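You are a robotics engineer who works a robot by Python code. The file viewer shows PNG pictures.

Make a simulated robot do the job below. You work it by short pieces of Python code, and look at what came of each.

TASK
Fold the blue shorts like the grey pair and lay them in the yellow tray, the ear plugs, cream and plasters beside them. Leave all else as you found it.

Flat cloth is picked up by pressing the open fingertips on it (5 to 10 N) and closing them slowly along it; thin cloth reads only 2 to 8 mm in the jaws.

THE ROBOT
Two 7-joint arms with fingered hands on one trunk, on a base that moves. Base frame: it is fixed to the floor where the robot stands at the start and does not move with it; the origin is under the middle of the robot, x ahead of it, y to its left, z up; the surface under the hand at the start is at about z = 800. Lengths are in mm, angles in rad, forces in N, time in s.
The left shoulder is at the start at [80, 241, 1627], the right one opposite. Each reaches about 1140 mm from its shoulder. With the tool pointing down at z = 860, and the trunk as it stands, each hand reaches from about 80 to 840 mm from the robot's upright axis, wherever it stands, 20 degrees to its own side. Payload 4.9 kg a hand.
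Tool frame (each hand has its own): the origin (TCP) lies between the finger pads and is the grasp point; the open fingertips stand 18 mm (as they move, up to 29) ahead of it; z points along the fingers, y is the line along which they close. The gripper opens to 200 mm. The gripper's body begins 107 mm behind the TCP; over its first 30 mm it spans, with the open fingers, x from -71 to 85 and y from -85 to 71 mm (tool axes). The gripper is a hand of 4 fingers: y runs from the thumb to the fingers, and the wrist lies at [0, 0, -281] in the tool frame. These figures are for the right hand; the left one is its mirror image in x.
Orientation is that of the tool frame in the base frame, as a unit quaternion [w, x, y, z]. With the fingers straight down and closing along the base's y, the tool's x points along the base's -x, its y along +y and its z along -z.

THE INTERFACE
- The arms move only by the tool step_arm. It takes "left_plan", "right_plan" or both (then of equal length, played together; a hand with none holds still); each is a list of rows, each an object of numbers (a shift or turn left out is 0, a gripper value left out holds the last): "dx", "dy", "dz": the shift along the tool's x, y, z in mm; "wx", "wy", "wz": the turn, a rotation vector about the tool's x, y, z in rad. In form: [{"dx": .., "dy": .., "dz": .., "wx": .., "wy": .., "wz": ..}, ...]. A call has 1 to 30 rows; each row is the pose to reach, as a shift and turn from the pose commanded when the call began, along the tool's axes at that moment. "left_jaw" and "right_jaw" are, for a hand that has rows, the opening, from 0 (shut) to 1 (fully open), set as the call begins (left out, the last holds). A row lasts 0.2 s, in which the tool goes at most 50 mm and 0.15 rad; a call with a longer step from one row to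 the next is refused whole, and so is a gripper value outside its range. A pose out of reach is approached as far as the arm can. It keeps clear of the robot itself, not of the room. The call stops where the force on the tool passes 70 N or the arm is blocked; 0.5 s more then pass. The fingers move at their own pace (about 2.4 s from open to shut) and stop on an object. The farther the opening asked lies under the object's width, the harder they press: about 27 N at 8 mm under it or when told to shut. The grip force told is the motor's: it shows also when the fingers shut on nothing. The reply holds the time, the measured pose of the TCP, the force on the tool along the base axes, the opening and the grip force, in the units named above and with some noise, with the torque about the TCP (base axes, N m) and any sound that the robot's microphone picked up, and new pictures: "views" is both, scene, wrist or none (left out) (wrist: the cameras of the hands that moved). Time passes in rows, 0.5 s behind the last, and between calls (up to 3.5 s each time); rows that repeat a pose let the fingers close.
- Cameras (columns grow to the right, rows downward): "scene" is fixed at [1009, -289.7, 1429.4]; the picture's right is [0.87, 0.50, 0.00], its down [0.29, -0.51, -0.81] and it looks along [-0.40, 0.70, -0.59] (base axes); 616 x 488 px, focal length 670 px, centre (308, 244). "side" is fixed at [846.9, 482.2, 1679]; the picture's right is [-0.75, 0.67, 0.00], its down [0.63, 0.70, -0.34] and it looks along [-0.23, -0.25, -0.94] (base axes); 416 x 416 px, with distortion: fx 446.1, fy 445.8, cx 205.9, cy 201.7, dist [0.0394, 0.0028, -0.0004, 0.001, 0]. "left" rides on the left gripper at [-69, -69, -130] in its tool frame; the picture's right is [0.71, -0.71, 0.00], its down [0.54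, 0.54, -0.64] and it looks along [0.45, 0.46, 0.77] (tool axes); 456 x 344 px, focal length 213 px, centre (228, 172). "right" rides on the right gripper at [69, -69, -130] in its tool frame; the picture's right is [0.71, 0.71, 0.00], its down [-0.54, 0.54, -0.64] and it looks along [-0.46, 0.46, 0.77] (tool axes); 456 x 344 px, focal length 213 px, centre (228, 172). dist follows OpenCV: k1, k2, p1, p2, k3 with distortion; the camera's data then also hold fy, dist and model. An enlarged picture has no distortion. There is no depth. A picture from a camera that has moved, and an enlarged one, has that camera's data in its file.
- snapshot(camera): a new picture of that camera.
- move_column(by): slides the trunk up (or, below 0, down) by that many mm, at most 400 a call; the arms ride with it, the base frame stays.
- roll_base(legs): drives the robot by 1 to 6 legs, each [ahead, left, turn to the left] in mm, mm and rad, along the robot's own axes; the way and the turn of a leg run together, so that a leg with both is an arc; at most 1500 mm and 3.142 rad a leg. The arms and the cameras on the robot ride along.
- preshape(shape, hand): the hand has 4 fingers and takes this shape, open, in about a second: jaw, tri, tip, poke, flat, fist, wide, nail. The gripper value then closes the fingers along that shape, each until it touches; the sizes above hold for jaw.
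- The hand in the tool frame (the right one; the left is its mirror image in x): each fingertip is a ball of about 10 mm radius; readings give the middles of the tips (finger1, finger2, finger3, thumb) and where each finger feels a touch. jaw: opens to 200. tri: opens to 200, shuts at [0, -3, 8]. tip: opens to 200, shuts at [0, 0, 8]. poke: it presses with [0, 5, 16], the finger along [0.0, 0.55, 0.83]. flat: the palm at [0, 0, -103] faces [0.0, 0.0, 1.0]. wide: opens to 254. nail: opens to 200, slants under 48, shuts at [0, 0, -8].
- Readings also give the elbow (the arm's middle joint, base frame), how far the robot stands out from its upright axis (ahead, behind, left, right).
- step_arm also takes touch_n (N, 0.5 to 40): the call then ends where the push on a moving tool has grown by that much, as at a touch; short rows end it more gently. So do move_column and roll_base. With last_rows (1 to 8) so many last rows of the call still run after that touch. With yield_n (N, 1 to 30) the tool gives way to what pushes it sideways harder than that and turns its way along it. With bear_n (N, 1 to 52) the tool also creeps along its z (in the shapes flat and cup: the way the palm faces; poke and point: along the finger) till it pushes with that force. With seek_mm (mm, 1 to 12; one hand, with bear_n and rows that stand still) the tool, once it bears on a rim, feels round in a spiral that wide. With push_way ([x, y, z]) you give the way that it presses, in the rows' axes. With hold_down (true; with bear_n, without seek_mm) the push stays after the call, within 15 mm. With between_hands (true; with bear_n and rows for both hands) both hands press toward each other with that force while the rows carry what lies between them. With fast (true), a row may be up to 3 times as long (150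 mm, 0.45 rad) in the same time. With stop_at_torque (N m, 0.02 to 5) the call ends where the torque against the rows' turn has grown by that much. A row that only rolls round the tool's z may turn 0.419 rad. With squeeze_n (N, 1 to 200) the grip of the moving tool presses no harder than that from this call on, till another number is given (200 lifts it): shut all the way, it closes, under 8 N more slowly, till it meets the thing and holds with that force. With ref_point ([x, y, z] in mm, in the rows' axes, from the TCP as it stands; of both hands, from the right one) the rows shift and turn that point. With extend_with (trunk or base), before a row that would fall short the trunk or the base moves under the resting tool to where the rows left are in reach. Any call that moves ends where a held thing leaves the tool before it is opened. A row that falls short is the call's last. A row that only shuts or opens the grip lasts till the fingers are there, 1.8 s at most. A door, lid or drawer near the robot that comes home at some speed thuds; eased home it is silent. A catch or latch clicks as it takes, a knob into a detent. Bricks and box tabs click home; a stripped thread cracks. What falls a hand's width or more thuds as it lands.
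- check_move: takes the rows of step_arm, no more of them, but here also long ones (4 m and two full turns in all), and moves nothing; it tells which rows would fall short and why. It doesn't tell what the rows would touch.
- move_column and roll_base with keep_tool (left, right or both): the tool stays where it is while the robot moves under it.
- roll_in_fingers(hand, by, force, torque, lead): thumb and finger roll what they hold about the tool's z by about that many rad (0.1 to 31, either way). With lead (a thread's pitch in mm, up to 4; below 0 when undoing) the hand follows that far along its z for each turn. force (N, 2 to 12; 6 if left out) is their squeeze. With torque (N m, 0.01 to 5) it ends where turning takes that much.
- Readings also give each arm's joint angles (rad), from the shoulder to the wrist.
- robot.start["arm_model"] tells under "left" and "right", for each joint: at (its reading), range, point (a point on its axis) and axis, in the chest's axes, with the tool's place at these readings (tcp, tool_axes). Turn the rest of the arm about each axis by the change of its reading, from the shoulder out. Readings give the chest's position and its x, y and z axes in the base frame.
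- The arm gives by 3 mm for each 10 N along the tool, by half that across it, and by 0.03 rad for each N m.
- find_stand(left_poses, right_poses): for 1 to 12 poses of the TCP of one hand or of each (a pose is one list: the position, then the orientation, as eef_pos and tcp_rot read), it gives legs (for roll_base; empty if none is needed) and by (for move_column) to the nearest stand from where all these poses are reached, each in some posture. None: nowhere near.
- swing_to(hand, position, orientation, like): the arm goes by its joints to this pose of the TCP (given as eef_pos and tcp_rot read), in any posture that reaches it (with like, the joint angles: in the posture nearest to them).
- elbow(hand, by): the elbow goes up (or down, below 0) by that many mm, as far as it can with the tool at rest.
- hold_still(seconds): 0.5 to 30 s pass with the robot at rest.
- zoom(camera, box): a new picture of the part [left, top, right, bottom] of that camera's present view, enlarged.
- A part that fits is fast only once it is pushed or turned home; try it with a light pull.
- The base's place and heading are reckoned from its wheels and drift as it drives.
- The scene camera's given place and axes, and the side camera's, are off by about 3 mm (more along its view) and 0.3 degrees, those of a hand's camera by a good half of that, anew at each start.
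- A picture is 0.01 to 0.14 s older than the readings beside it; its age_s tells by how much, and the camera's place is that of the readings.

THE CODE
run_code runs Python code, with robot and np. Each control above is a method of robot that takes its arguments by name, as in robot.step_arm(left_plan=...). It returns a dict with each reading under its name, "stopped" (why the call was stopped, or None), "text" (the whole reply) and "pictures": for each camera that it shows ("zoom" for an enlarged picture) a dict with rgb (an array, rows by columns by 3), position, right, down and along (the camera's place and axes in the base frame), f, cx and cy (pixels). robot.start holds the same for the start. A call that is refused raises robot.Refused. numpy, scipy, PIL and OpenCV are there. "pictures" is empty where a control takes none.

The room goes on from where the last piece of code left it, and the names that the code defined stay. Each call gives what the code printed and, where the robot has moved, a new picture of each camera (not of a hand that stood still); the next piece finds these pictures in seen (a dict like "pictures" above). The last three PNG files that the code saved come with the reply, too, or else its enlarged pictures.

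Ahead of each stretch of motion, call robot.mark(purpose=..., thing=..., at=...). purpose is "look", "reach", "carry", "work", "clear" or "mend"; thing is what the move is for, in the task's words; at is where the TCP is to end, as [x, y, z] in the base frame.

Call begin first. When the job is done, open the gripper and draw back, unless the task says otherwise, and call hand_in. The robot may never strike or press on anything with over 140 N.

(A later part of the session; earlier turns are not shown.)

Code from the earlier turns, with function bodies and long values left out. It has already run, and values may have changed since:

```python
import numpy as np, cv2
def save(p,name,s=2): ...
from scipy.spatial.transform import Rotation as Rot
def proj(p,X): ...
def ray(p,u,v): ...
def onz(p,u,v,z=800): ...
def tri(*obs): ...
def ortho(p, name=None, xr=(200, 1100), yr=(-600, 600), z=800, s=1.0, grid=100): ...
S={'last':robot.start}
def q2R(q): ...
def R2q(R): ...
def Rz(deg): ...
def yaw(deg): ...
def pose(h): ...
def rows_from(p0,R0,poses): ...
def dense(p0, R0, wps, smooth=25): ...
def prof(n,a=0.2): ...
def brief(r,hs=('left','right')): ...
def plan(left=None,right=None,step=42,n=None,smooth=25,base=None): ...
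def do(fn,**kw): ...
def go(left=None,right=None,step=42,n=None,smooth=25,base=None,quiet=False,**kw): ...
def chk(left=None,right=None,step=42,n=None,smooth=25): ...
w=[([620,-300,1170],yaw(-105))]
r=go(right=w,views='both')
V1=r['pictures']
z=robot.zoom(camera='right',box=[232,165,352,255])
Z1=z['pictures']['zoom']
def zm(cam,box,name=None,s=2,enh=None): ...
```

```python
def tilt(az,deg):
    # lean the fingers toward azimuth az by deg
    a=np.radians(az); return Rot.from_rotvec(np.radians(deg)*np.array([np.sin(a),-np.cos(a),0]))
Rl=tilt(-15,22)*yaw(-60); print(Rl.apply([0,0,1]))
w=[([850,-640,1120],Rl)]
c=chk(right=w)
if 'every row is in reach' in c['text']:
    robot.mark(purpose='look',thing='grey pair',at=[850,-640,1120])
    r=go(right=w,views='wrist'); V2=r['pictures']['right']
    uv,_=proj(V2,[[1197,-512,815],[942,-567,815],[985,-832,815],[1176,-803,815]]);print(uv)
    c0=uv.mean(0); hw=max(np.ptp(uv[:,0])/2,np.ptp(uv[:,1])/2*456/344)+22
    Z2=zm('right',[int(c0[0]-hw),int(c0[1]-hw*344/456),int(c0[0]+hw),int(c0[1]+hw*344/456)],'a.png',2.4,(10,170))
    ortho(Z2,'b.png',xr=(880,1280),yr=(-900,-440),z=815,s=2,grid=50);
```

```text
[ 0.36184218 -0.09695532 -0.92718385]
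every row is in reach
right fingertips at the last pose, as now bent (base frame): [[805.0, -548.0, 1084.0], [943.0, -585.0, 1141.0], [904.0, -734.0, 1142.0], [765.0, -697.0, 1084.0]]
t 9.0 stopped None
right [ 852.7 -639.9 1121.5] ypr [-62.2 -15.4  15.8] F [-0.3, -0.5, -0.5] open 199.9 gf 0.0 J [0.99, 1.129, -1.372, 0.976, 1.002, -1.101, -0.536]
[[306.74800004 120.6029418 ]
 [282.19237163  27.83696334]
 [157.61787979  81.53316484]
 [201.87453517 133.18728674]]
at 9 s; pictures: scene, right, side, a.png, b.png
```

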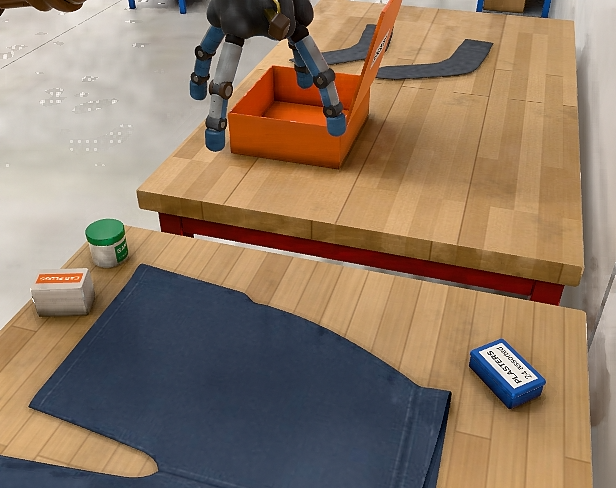

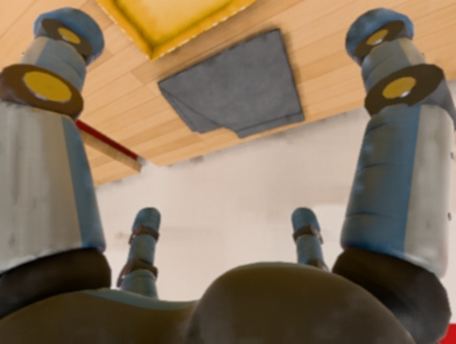

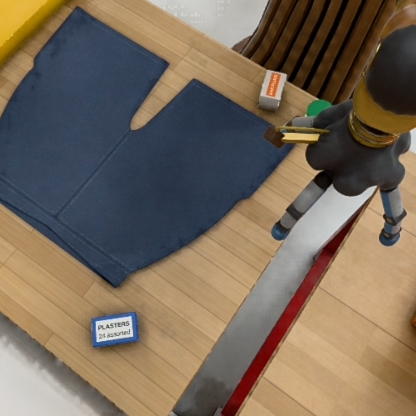

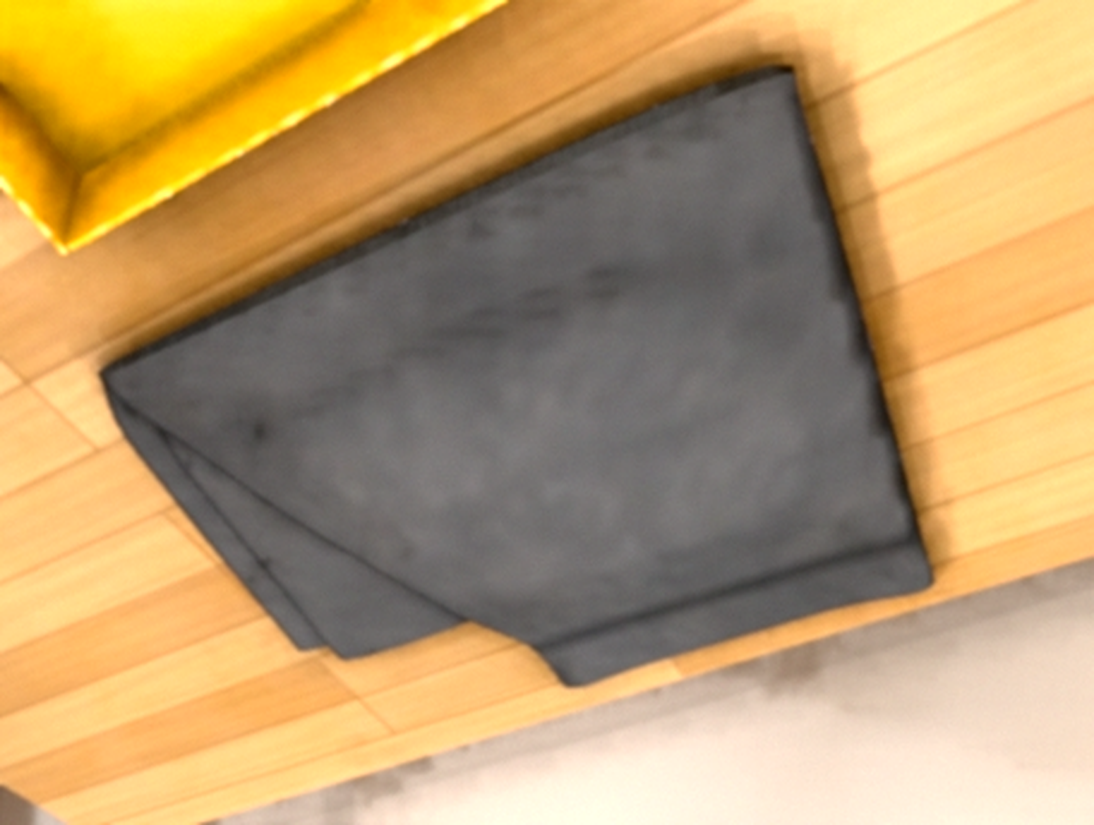

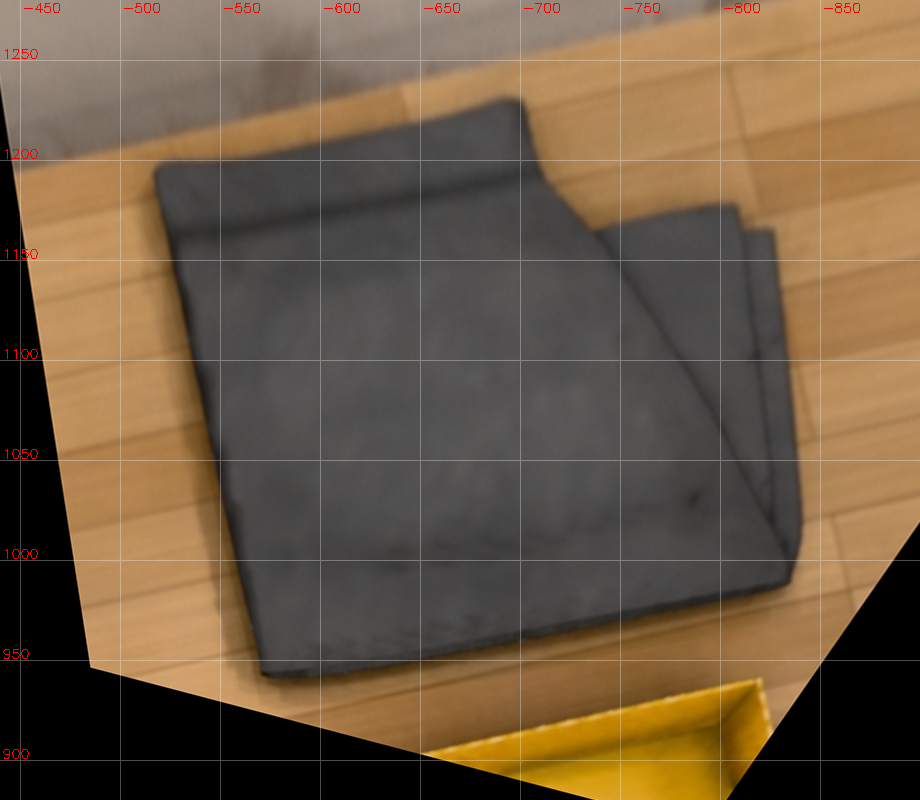

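```python
Zb=zm('side',[216,0,416,200],'a.png',2.2)
Zs=zm('scene',[10,200,170,330],'b.png',1.8)
Zd=zm('side',[245,55,345,155],'c.png',2.2)
print(S['last']['text'])
```

```text
time: 9.0
left_eef_pos: [532.1, 419.5, 1041.4]
left_tcp_rot: [-0.001, 0.0, 1.0, -0.001]
left_force: [0.1, 0.3, 0.7]
left_ft_torque: [-0.04, -0.03, 0.0]
left_opening: 199.9
left_grasp_force: 0.0
left_shape: jaw
left_fingertips: [[-109.3, -0.3, 8.6], [-0.2, 109.7, 8.4], [110.0, 0.3, 7.3], [-0.5, -110.8, 8.4]]
left_joint angles: [0.298, 0.11, 0.091, 1.897, -0.009, -2.005, 1.178]
left_elbow: [165.5, 271.9, 1186.6]
right_eef_pos: [852.7, -639.9, 1121.5]
right_tcp_rot: [0.184, 0.491, 0.85, 0.048]
right_force: [-0.3, -0.5, -0.5]
right_ft_torque: [-0.01, -0.02, 0.03]
right_opening: 199.9
right_grasp_force: 0.0
right_shape: jaw
right_fingertips: [[109.2, 0.0, 8.2], [-0.2, 109.6, 7.6], [-109.3, -0.1, 7.6], [0.1, -109.2, 7.5]]
right_joint angles: [0.99, 1.129, -1.372, 0.976, 1.002, -1.101, -0.536]
right_elbow: [338.9, -557.3, 1443.2]
right joints allow a turn about the tool's z of: [3.84, -2.443]
trunk travel left (down, up): [-645.0, 195.0]
robot x, y, heading: [0.9, -0.7, -0.006]
stands out: [961.0, 300.0, 540.0, 749.0]
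chest position: [6.6, -2.6, 1626.6]
chest axes: [[1.0, 0.0, -0.0041], [0.0, 1.0, 0.0013], [0.0041, -0.0013, 1.0]]
at 9 s; pictures: a.png, b.png, c.png
```

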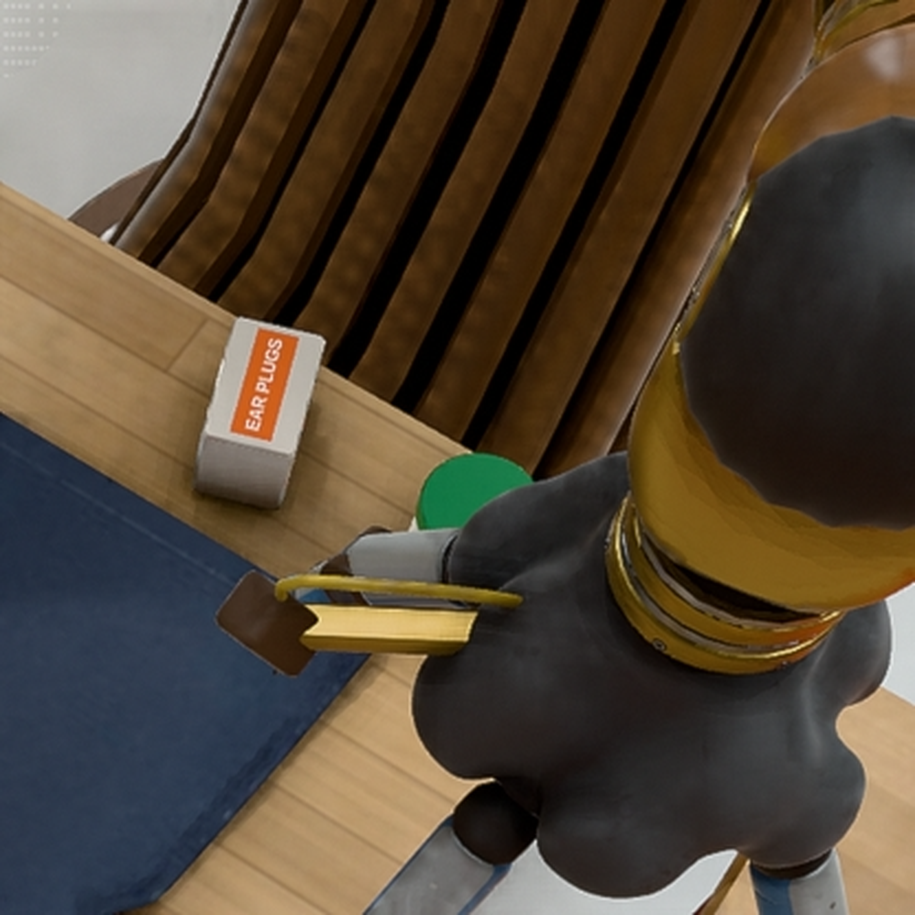

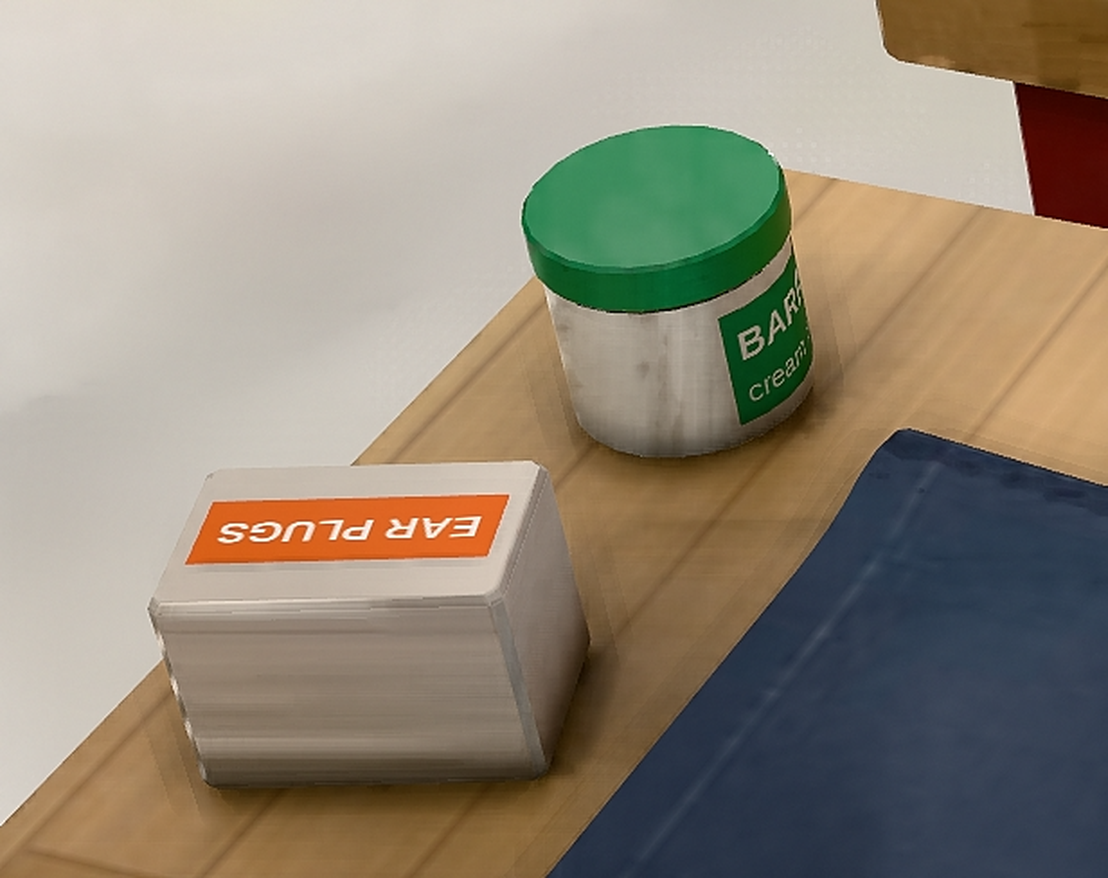

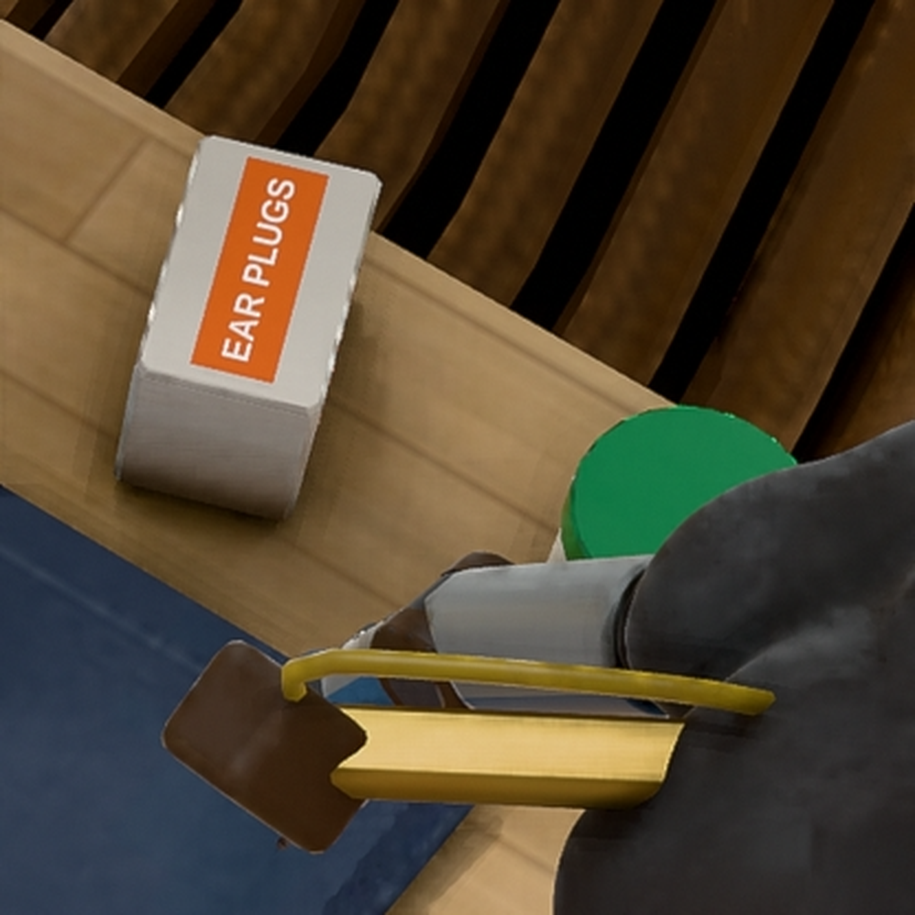

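```python
TH=11.5
def T(p): return Rz(-TH).apply(np.asarray(p,float))   # base->table
def B(p): return Rz(TH).apply(np.asarray(p,float))    # table->base
for u,v in[(245,0),(215,65),(190,130),(120,228),(70,215),(165,160),(615,455),(800,75)]:
    o,d=ray(Zb,u/2.2,v/2.2); t=-(o[:2]@d[:2])/(d[:2]@d[:2]);X=o+t*d;print('body r,z',np.hypot(*X[:2]).round(),X[2].round())
E=[tri((Zs,a/1.8,b/1.8),(Zd,c/2.2,d/2.2)) for a,b,c,d in[(213,503,328,174),(186,564,247,156),(488,556,191,363),(509,495,274,383)]]
print(E); ec=np.mean([e[0] for e in E],0);print('ear top',ec,T(ec))
print('ear corners',[onz(Zd,a/2.2,b/2.2,ec[2]).round() for a,b in[(204,133),(384,173),(319,408),(137,364)]])
print('ear bottom',tri((Zs,546/1.8,778/1.8),(Zd,116/2.2,478/2.2)),tri((Zs,591/1.8,645/1.8),(Zd,290/2.2,520/2.2)))
J=tri((Zs,654/1.8,196/1.8),(Zd,688/2.2,506/2.2));print('jar',J,T(J[0]),[onz(Zs,a/1.8,b/1.8,J[0][2]).round() for a,b in[(525,215),(783,178)]])
R1=V1['right']
print('tray far right',tri((R1,579/2.5,583/2.5),(Z2,66/2.4,253/2.4)))
Zp1=zm('scene',[450,325,570,420],'a.png',1.6);Zp2=zm('side',[80,295,150,365],'b.png',2)
Zw=zm('side',[0,170,150,320],'c.png',2.4)
```

```text
body r,z 136.0 694.0
body r,z 148.0 639.0
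body r,z 157.0 581.0
body r,z 196.0 484.0
body r,z 231.0 503.0
body r,z 171.0 552.0
body r,z 196.0 387.0
body r,z 185.0 759.0
[(array([331. , 149.8, 855.6]), [0.5, 0.5]), (array([341.8, 133.3, 855.7]), [0.6, 0.6]), (array([391.8, 165.4, 855.5]), [0.6, 0.6]), (array([380.9, 182. , 855.2]), [0.7, 0.7])]
ear top [361.375 157.625 855.5  ] [385.54566079  82.41404427 855.5       ]
ear corners [array([345., 122., 856.]), array([321., 159., 856.]), array([379., 194., 856.]), array([402., 158., 856.])]
ear bottom (array([401.8, 158. , 806.6]), [0.2, 0.2]) (array([377.9, 194.4, 805.4]), [0.0, 0.0])
jar (array([336.9, 270.6, 861. ]), [0.4, 0.4]) [384.08559604 198.00056797 861.        ] [array([317., 251., 861.]), array([356., 290., 861.])]
tray far right (array([ 931.5, -812.1,  827.7]), [1.7, 1.7])
at 9 s; pictures: a.png, b.png, c.png
```

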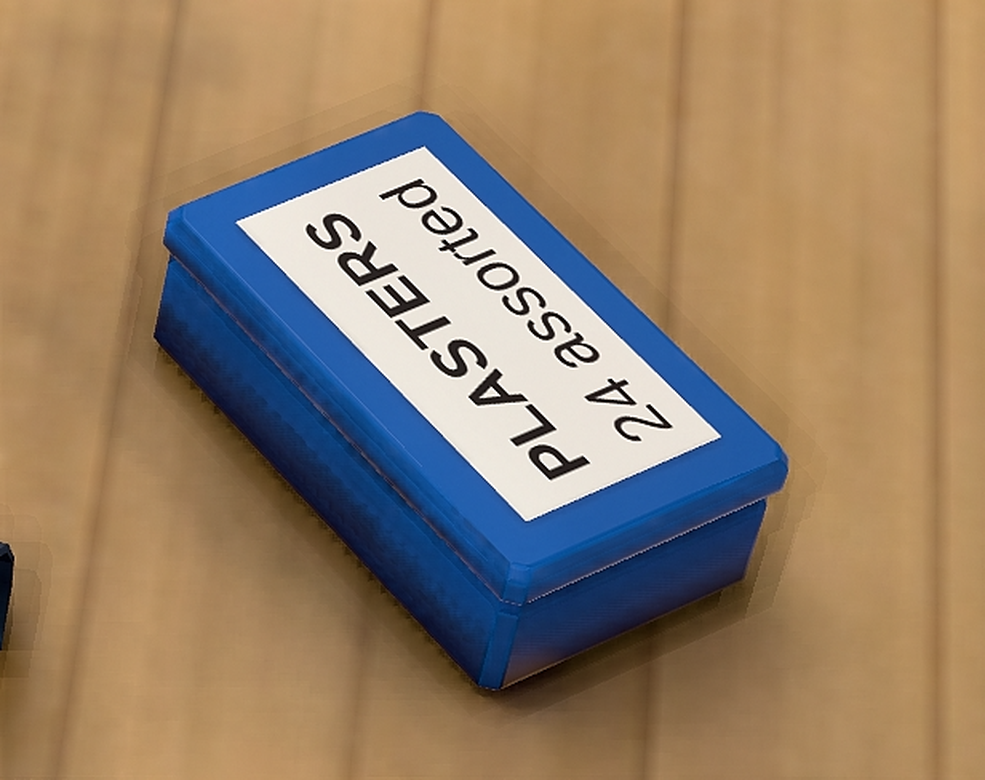

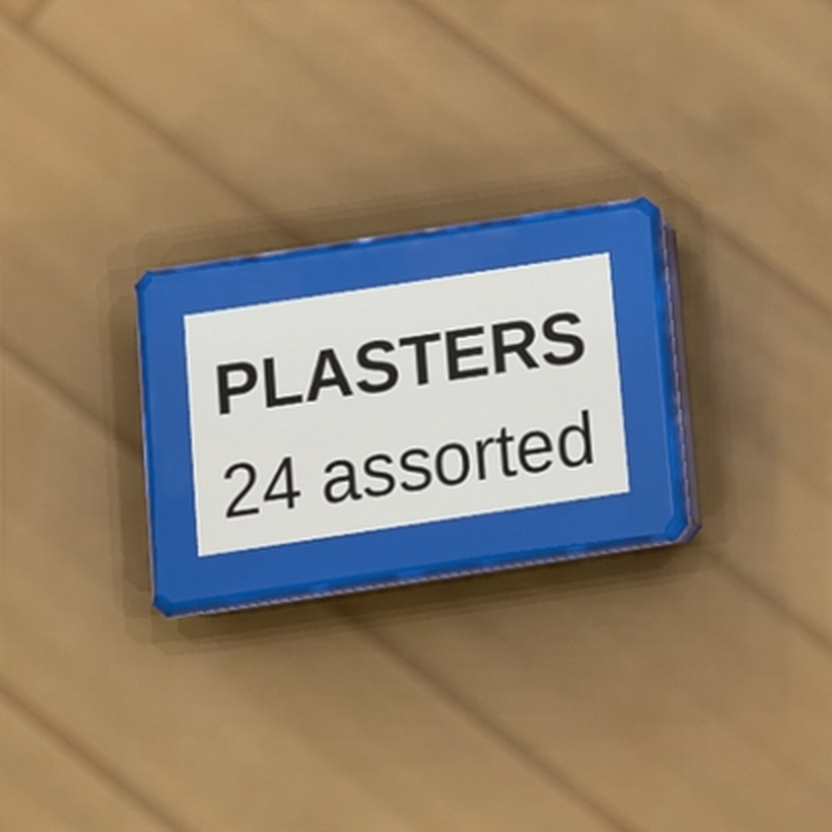

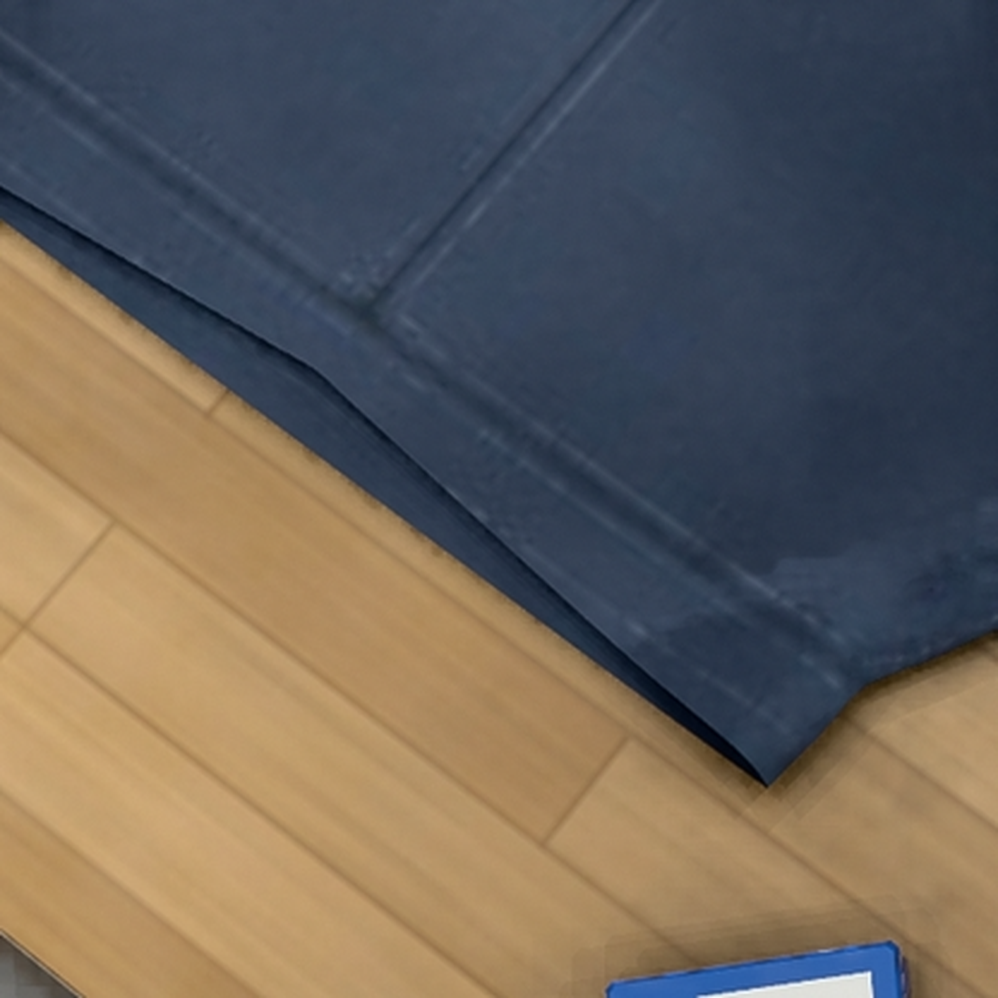

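```python
def tcam(p):
    q=dict(p)
    for k in('position','right','down','along'): q[k]=T(p[k])
    return q
def ot(p,name=None,ur=(300,1100),vr=(-600,400),z=806,s=1.1,grid=50): return ortho(tcam(p),name,ur,vr,z,s,grid)
Pl=[tri((Zp1,a/1.6,b/1.6),(Zp2,c/2,d/2)) for a,b,c,d in[(526,520,184,315),(236,221,609,253),(425,146,629,491),(721,435,199,556)]]
print(Pl);pc=np.mean([e[0] for e in Pl],0);print(pc,T(pc))
print([onz(Zp2,a/2,b/2,pc[2]).round() for a,b in[(135,274),(659,196),(689,539),(156,617)]])
ot(V1['side'],'a.png');ot(V1['scene'],'b.png');ot(R1,'c.png',vr=(-1100,-100),z=828);
```

```text
[(array([950.3, 294.4, 832.7]), [0.1, 0.1]), (array([895.6, 330.9, 833.1]), [0.1, 0.1]), (array([915.5, 360.7, 833.3]), [0.0, 0.0]), (array([970.1, 324.4, 832.8]), [0.1, 0.1])]
[932.875 327.6   832.975] [979.46019414 135.03797141 832.975     ]
[array([952., 285., 833.]), array([885., 329., 833.]), array([913., 372., 833.]), array([980., 327., 833.])]
Traceback (most recent call last):
  File "code10", line 10, in <module>
    ot(V1['side'],'a.png');ot(V1['scene'],'b.png');ot(R1,'c.png',vr=(-1100,-100),z=828);
       ~~^^^^^^^^
KeyError: 'side'
at 9 s; pictures: none, as the robot has not moved
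```

```python
def snap(c): return robot.snapshot(camera=c)['pictures'][c]
Sd0=snap('side');Sc0=snap('scene')
ot(Sd0,'a.png');ot(Sc0,'b.png');ot(R1,'c.png',vr=(-1100,-100),z=828);
```

```text
at 9 s; pictures: a.png, b.png, c.png
```

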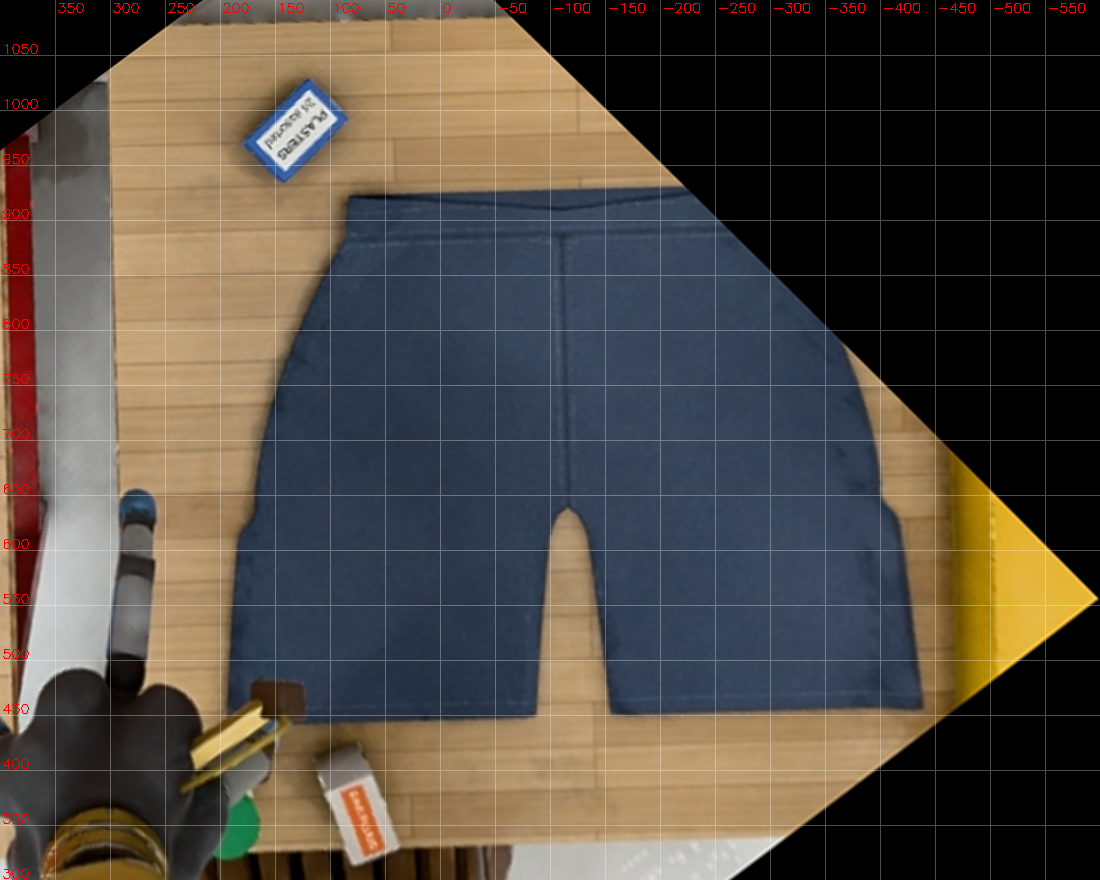

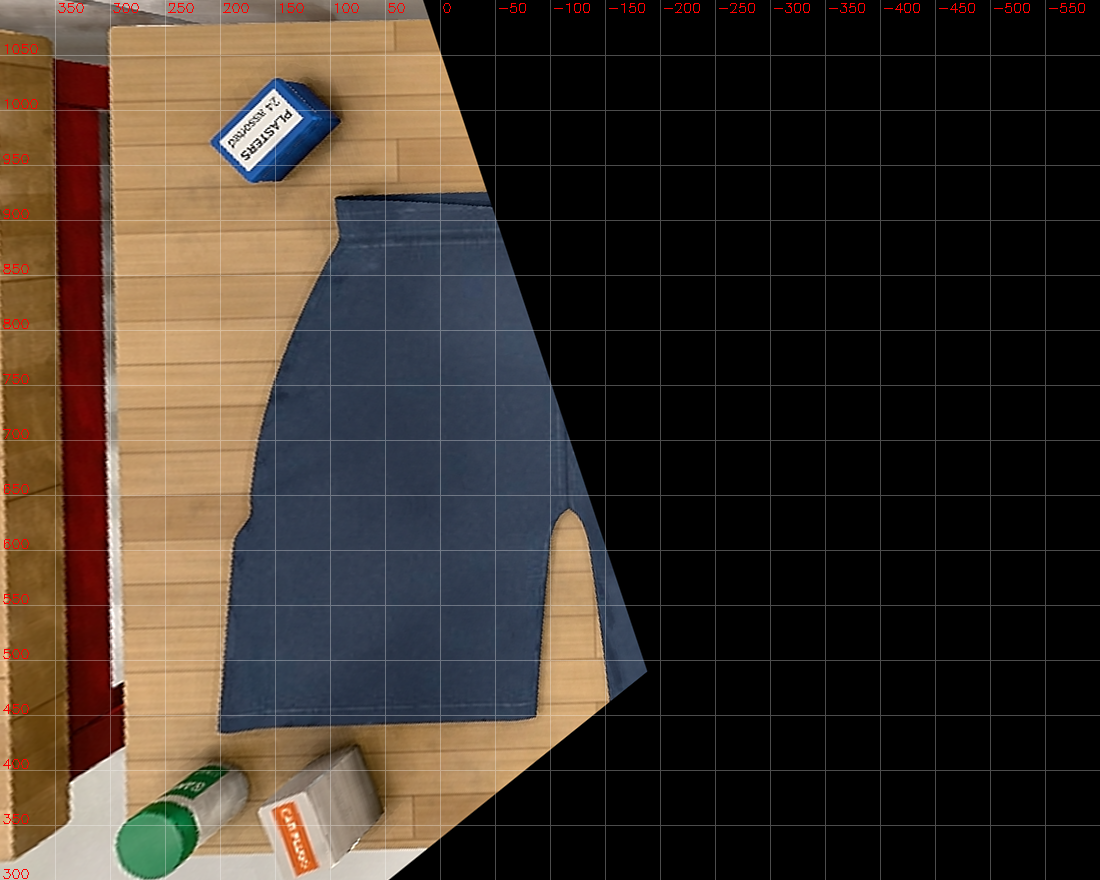

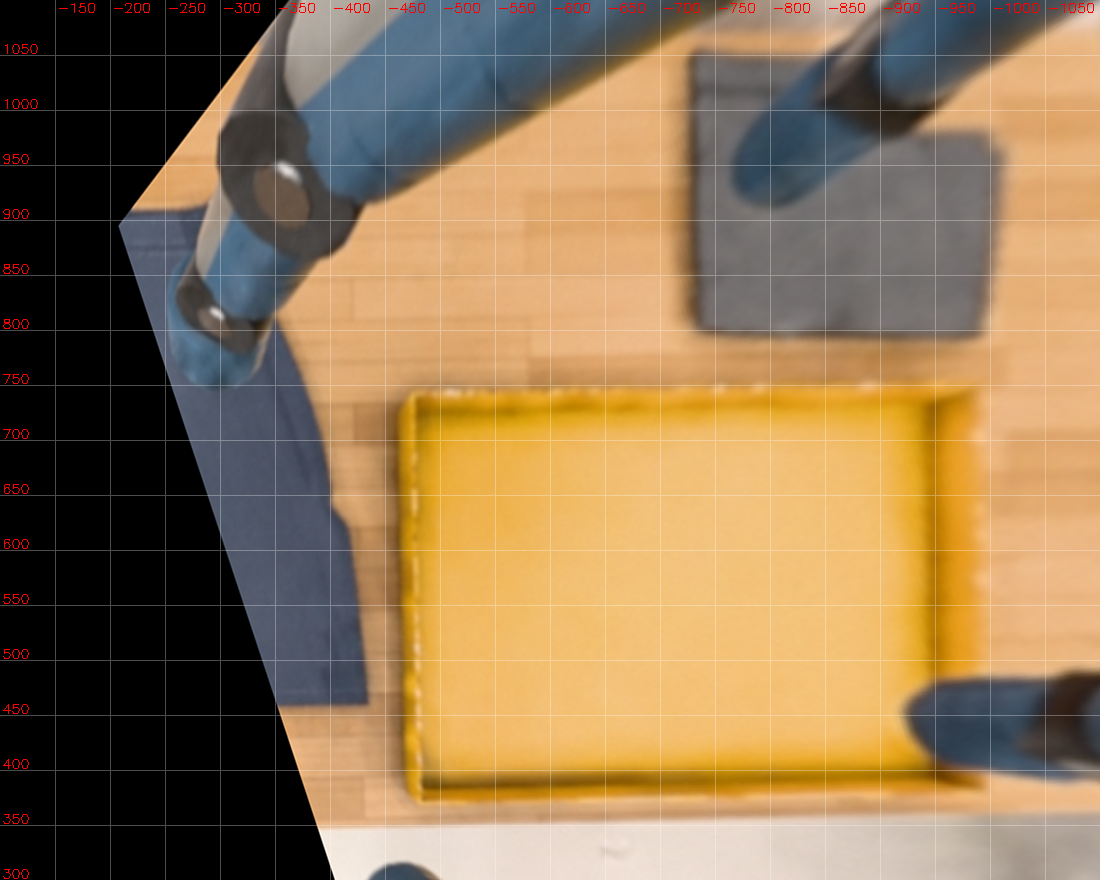

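```python
TH=12.7
robot.mark(purpose='reach',thing='blue shorts',at=B([885,55,815]).round().tolist())
r=do(robot.preshape,shape='tip',hand='left')
r=do(robot.preshape,shape='tip',hand='right')
print(r['text'])
```

```text
time: 10.8
left_eef_pos: [531.0, 418.6, 1040.7]
left_tcp_rot: [-0.001, 0.0, 1.0, -0.001]
left_force: [0.1, 0.5, 0.0]
left_ft_torque: [-0.01, 0.02, 0.03]
left_opening: 199.5
left_grasp_force: 0.0
left_shape: tip
left_fingertips: [[-144.7, 0.0, -11.9], [-0.2, 109.7, 8.4], [144.2, -0.1, -12.2], [-0.5, -110.8, 8.4]]
left_joint angles: [0.298, 0.11, 0.091, 1.897, -0.009, -2.005, 1.178]
left_elbow: [165.5, 271.9, 1186.6]
right_eef_pos: [852.6, -640.0, 1121.5]
right_tcp_rot: [0.185, 0.489, 0.851, 0.049]
right_force: [-0.5, 0.1, 0.8]
right_ft_torque: [0.01, 0.01, 0.01]
right_opening: 199.9
right_grasp_force: 0.1
right_shape: tip
right_fingertips: [[142.0, -0.6, -9.9], [-0.2, 109.6, 7.6], [-142.2, -0.4, -10.2], [0.1, -109.2, 7.5]]
right_joint angles: [0.99, 1.129, -1.372, 0.976, 1.002, -1.101, -0.536]
right_elbow: [338.9, -557.3, 1443.2]
trunk travel left (down, up): [-645.0, 195.0]
robot x, y, heading: [0.9, -0.7, -0.006]
stands out: [961.0, 300.0, 540.0, 777.0]
chest position: [6.6, -2.6, 1626.6]
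chest axes: [[1.0, 0.0, -0.004], [0.0, 1.0, 0.0013], [0.004, -0.0013, 1.0]]
at 11 s; pictures: scene, side
```

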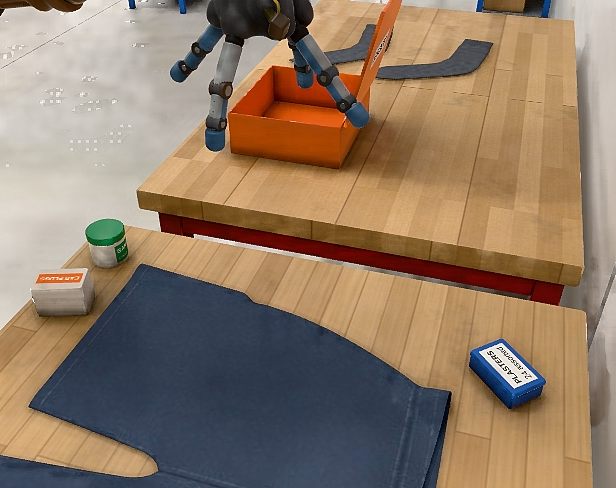

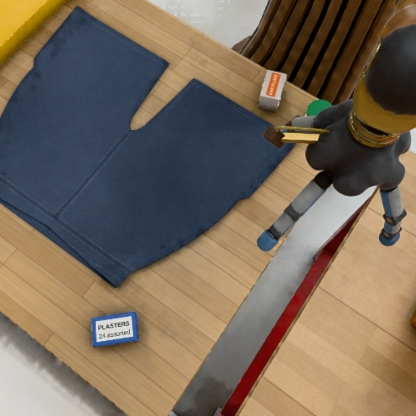

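```python
from scipy.optimize import least_squares
AM=robot.start['arm_model']
def fk(h,q):
    m=AM[h];R=np.eye(3);t=np.zeros(3);pts=[]
    for i in range(7):
        p=np.array(m['point'][i]);a=np.array(m['axis'][i]);a=a/np.linalg.norm(a)
        pts.append(R@p+t)
        Ri=Rot.from_rotvec(a*(q[i]-m['at'][i])).as_matrix()
        t=t+R@(p-Ri@p);R=R@Ri
    return np.array(pts),R@np.array(m['tcp'])+t,R@np.array(m['tool_axes']).T
def ik(h,p,R,chest,q0,elb=None,hd=0,wq=3):
    Rc=Rz(hd);pl=Rc.inv().apply(np.asarray(p,float)-chest);Rl=Rc.inv()*R
    lo,hi=np.array(AM[h]['range']).T
    def f(q):
        pts,t,M=fk(h,q)
        e=[t-pl,300*(Rot.from_matrix(M)*Rl.inv()).as_rotvec(),wq*0.1*(q-q0)]
        if elb is not None: e.append(0.01*(Rc.apply(pts[3])+chest-elb))
        return np.concatenate(e)
    s=least_squares(f,np.clip(q0,lo+1e-3,hi-1e-3),bounds=(lo,hi))
    pts,t,M=fk(h,s.x)
    return s.x,Rc.apply(pts)+chest,np.linalg.norm(s.fun[:6])
def segd(a,b,c,d):
    t=np.linspace(0,1,25)[:,None];A=a+(b-a)*t;C=c+(d-c)*t
    return np.linalg.norm(A[:,None]-C[None],axis=2).min()
def clear(pL,tL,pR,tR):
    L=[pL[1],pL[3],pL[5],tL];Rr=[pR[1],pR[3],pR[5],tR]
    return min(segd(L[i],L[i+1],Rr[j],Rr[j+1]) for i in range(3) for j in range(3))
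def ty(deg,lean=0,pitch=0):
    # table yaw; lean>0: wrist toward the right (-v); pitch>0: wrist toward the robot (-u)
    return Rz(TH)*Rot.from_euler('x',lean,degrees=True)*Rot.from_euler('y',-pitch,degrees=True)*yaw(deg)
print(ty(0,30).apply([0,0,1]),ty(0,0,20).apply([0,0,1]))
chest=B([80,-200,0])+[6,0,1490]
qL=np.array([0.9,1.2,-1.6,1.0,1.0,-1.2,0.5]);qR=np.array(S['last']['right_joint angles'])
for sgn in(1,-1):
    q0=np.array([1.0,1.2,1.6*sgn,1.0,-1.0*sgn,-1.2,0.5])
    q,pts,e=ik('left',B([875,50,815]),ty(0),chest,q0,B([620,180,1400]));print(q.round(2),T(pts[3]).round(),round(e,1))
for q0 in([-0.6,0.7,0,0.8,0,-1.5,-1.5],[0,1.0,-1,0.8,1,-1.2,-1.5]):
    q,pts,e=ik('right',B([490,172,815]),ty(20),chest,np.array(q0));print(q.round(2),T(pts[3]).round(),round(e,1))
```

```text
[-0.1099231   0.48776727 -0.8660254 ] [ 0.33365246  0.07519183 -0.93969262]
[-0.06  1.47  2.57  1.12 -2.04 -0.65  0.91] [ 642.  -84. 1412.] 0.0
[ 0.67  1.42 -2.43  1.12  1.86 -0.74  2.18] [ 617.  182. 1392.] 0.0
[-1.23  0.73 -0.05  0.72  0.03 -1.45 -0.89] [ 282. -175. 1186.] 0.0
[-0.89  0.9  -1.14  0.72  0.83 -1.32 -0.59] [ 366. -202. 1227.] 0.0
at 11 s; pictures: none, as the robot has not moved
```

```python
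robot.mark(purpose='reach',thing='blue shorts',at=B([875,52,815]).round().tolist())
st=B([80,-200,0]);print(st)
r=do(robot.roll_base,legs=[[float(st[0]),float(st[1]),0.0]])
print(r['text'])
for k,v in r['pictures'].items(): print(k,v['position'])
```

```text
[ 122.01200439 -177.51921244    0.        ]
time: 13.1
left_eef_pos: [651.7, 252.5, 1039.2]
left_tcp_rot: [-0.002, -0.002, 1.0, 0.001]
left_force: [0.4, 1.0, -0.4]
left_ft_torque: [-0.02, -0.02, -0.01]
left_opening: 199.5
left_grasp_force: 0.1
left_shape: tip
left_fingertips: [[-144.7, 0.0, -11.9], [-0.2, 109.7, 8.4], [144.2, -0.1, -12.2], [-0.5, -110.8, 8.4]]
left_joint angles: [0.298, 0.11, 0.091, 1.897, -0.009, -2.005, 1.178]
left_elbow: [283.1, 102.1, 1183.2]
right_eef_pos: [976.1, -803.7, 1119.7]
right_tcp_rot: [0.184, 0.488, 0.852, 0.05]
right_force: [-0.1, -0.9, 1.0]
right_ft_torque: [-0.05, -0.03, -0.02]
right_opening: 199.9
right_grasp_force: 0.1
right_shape: tip
right_fingertips: [[146.0, 0.2, -12.6], [-0.2, 109.6, 7.6], [-146.3, -0.6, -13.4], [0.1, -109.2, 7.5]]
right_joint angles: [0.99, 1.129, -1.372, 0.976, 1.002, -1.101, -0.534]
right_elbow: [458.6, -721.4, 1442.4]
trunk travel left (down, up): [-643.0, 197.0]
robot x, y, heading: [122.4, -167.7, 0.005]
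stands out: [963.0, 300.0, 539.0, 781.0]
chest position: [128.7, -170.1, 1624.6]
chest axes: [[1.0, 0.0044, -0.0051], [-0.0043, 1.0, 0.0022], [0.0051, -0.0022, 1.0]]
scene [1009.  -289.7 1429.4]
at 13 s; pictures: scene, right, left, side
```

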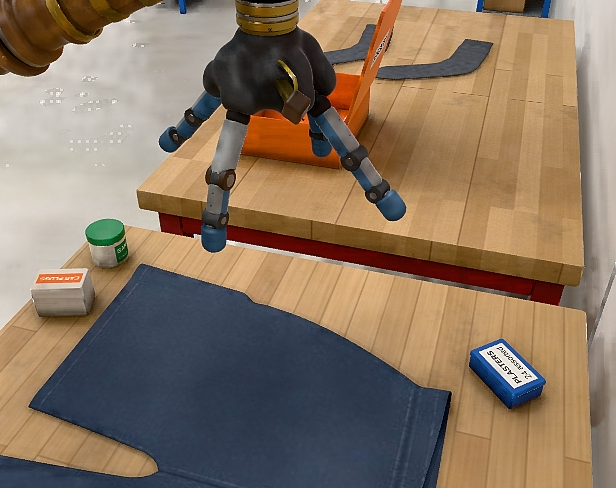

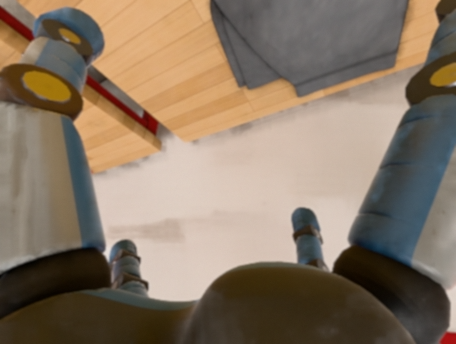

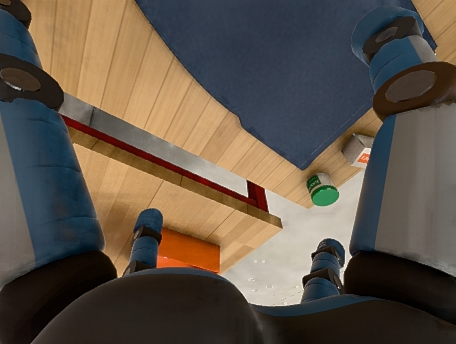

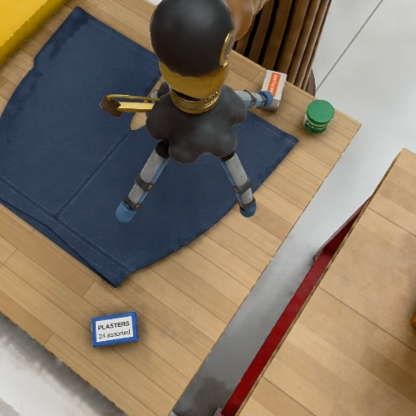

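```python
PL=r['pictures'].get('left') or seen['left']
print('jar in left cam',proj(seen['left'],J[0])[0],'hem corner',proj(seen['left'],B([441,189,807]))[0])
chest=np.array(S['last']['chest position'])
pL=B([878,48,1010])
q,pts,e=ik('left',pL,ty(0,-2.5),chest,np.array([0.8,1.3,-2.1,1.1,1.6,-0.9,2.0]),B([600,230,1500]));print(q.round(2),T(pts[3]).round(),e)
qlike=q
Zj=zm('left',[280,125,380,215],'a.png',2)
print(proj(Zj,J[0])[0]*2,proj(Zj,B([441,189,807]))[0]*2)
```

```text
jar in left cam [326.07447205 199.08641932] hem corner [301.5960644 172.112642 ]
[ 0.85  1.37 -2.11  1.25  1.57 -0.97  2.24] [ 585.  249. 1515.] 0.00420517161102308
[425.84493019 566.23855441] [238.74105081 360.06099371]
at 13 s; pictures: a.png
```

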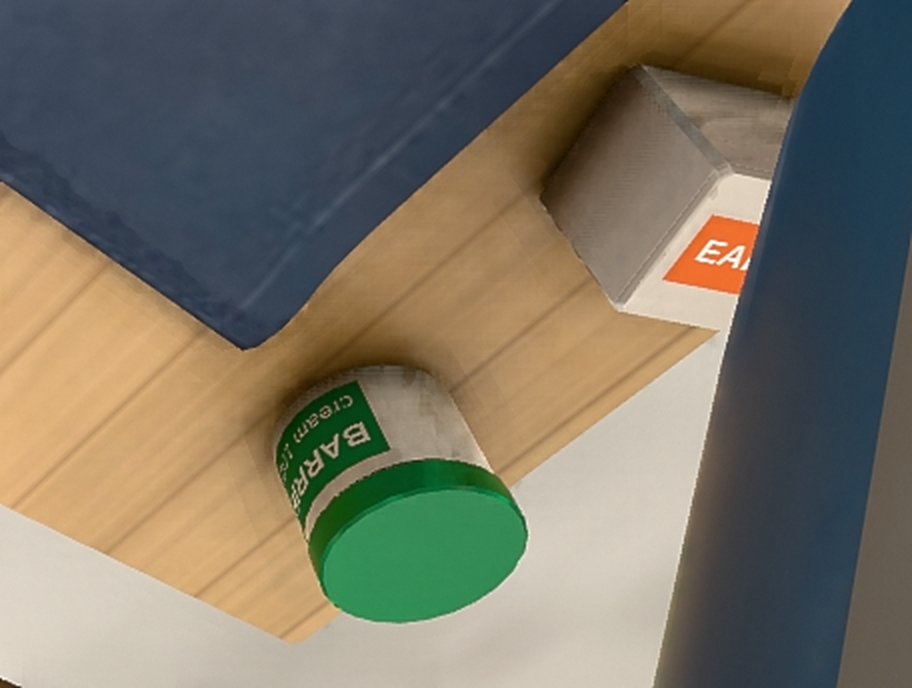

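```python
robot.mark(purpose='reach',thing='blue shorts, waist corner',at=B([878,48,815]).round().tolist())
r=do(robot.swing_to,hand='left',position=pL.tolist(),orientation=R2q(ty(0,-2.5)),like=qlike.tolist())
brief(r);print(T(r['left_elbow']),r['chest position'])
wR=[(B([640,-520,1100]),ty(-25)),(B([500,-50,1030]),ty(10,-1)),(B([490,170,1010]),ty(20,-2.5))]
c=chk(right=wR,smooth=120)
```

```text
t 19.8 stopped None
left [ 845.4  240.9 1009.7] ypr [12.7  0.2 -2.5] F [0.3, 0.1, 0.4] open 199.5 gf 0.0 J [0.874, 1.332, -2.047, 1.276, 1.497, -1.021, 2.258]
right [ 976.7 -802.9 1120.8] ypr [-61.8 -15.3  15.9] F [-0.8, 0.3, -0.2] open 199.9 gf 0.1 J [0.993, 1.127, -1.372, 0.979, 1.0, -1.101, -0.534]
[ 571.72653742  262.63354016 1504.        ] [129.5, -167.4, 1627.5]
Traceback (most recent call last):
  File "code16", line 6, in <module>
    c=chk(right=wR,smooth=120)
  File "code3", line 58, in chk
    r=robot.check_move(**plan(left,right,step,n,smooth));print(r['text']);return r
Refused: the rows must be a list of 1 to 30 entries
at 20 s; pictures: scene, left, side
```

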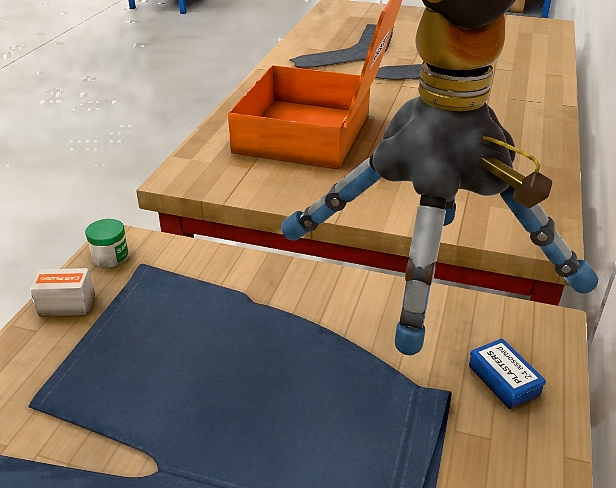

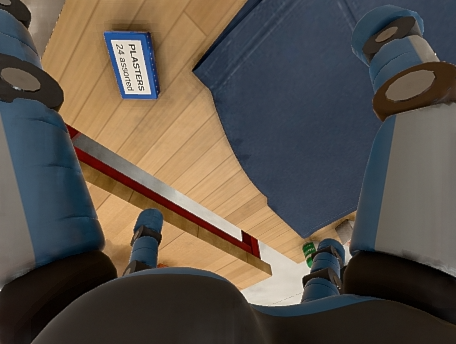

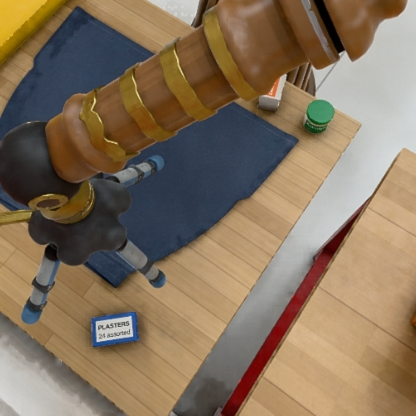

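```python
def prof(n,a=None):
    a=min(0.25,3.5/n) if a is None else a
    t=(np.arange(n)+.5)/n; v=np.minimum(1,np.minimum(t/a+.15,(1-t)/a+.15)); s=np.cumsum(v); return s/s[-1]
wR=[(B([640,-520,1100]),ty(-25)),(B([500,-50,1025]),ty(10,-1)),(B([490,170,1000]),ty(20,-2.5))]
wL=[(B([878,46,1000]),ty(0,-2.5))]
c=chk(left=wL,right=wR,smooth=120,n=30)
if 'every row is in reach' in c['text']:
    robot.mark(purpose='reach',thing='blue shorts, hem corner',at=B([490,170,815]).round().tolist())
    r=go(left=wL,right=wR,smooth=120,n=30,left_jaw=0.26,right_jaw=0.26)
    print(r['left_fingertips'],r['right_fingertips'],T(r['left_elbow']),T(r['right_elbow']))
```

```text
every row is in reach
left fingertips at the last pose, as now bent (base frame): [[988.0, 269.0, 1013.0], [823.0, 344.0, 988.0], [705.0, 206.0, 1012.0], [871.0, 129.0, 997.0]]
right fingertips at the last pose, as now bent (base frame): [[318.0, 195.0, 1013.0], [382.0, 364.0, 985.0], [564.0, 352.0, 1009.0], [501.0, 180.0, 995.0]]
t 27.1 stopped None
left [ 846.3  236.8 1001.7] ypr [12.9  0.2 -2.5] F [0.3, -0.1, -0.1] open 51.0 gf 0.0 J [0.857, 1.316, -2.044, 1.255, 1.487, -1.021, 2.262]
right [441.  269.9 999.4] ypr [32.5  1.  -2.5] F [0.1, -0.7, -0.3] open 51.7 gf 0.1 J [-0.738, 0.988, -1.396, 0.955, 0.99, -1.412, -0.433]
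[[-143.5, 0.5, -11.7], [-0.4, 34.9, 8.3], [145.7, 0.4, -12.9], [0.5, -36.4, 7.4]] [[146.0, 0.2, -12.6], [0.0, 34.4, 8.2], [-146.3, -0.6, -13.4], [-0.7, -35.8, 7.3]] [ 577.1935837   251.86825312 1496.1       ] [ 413.55018053 -216.82208878 1387.5       ]
at 27 s; pictures: scene, right, left, side
```

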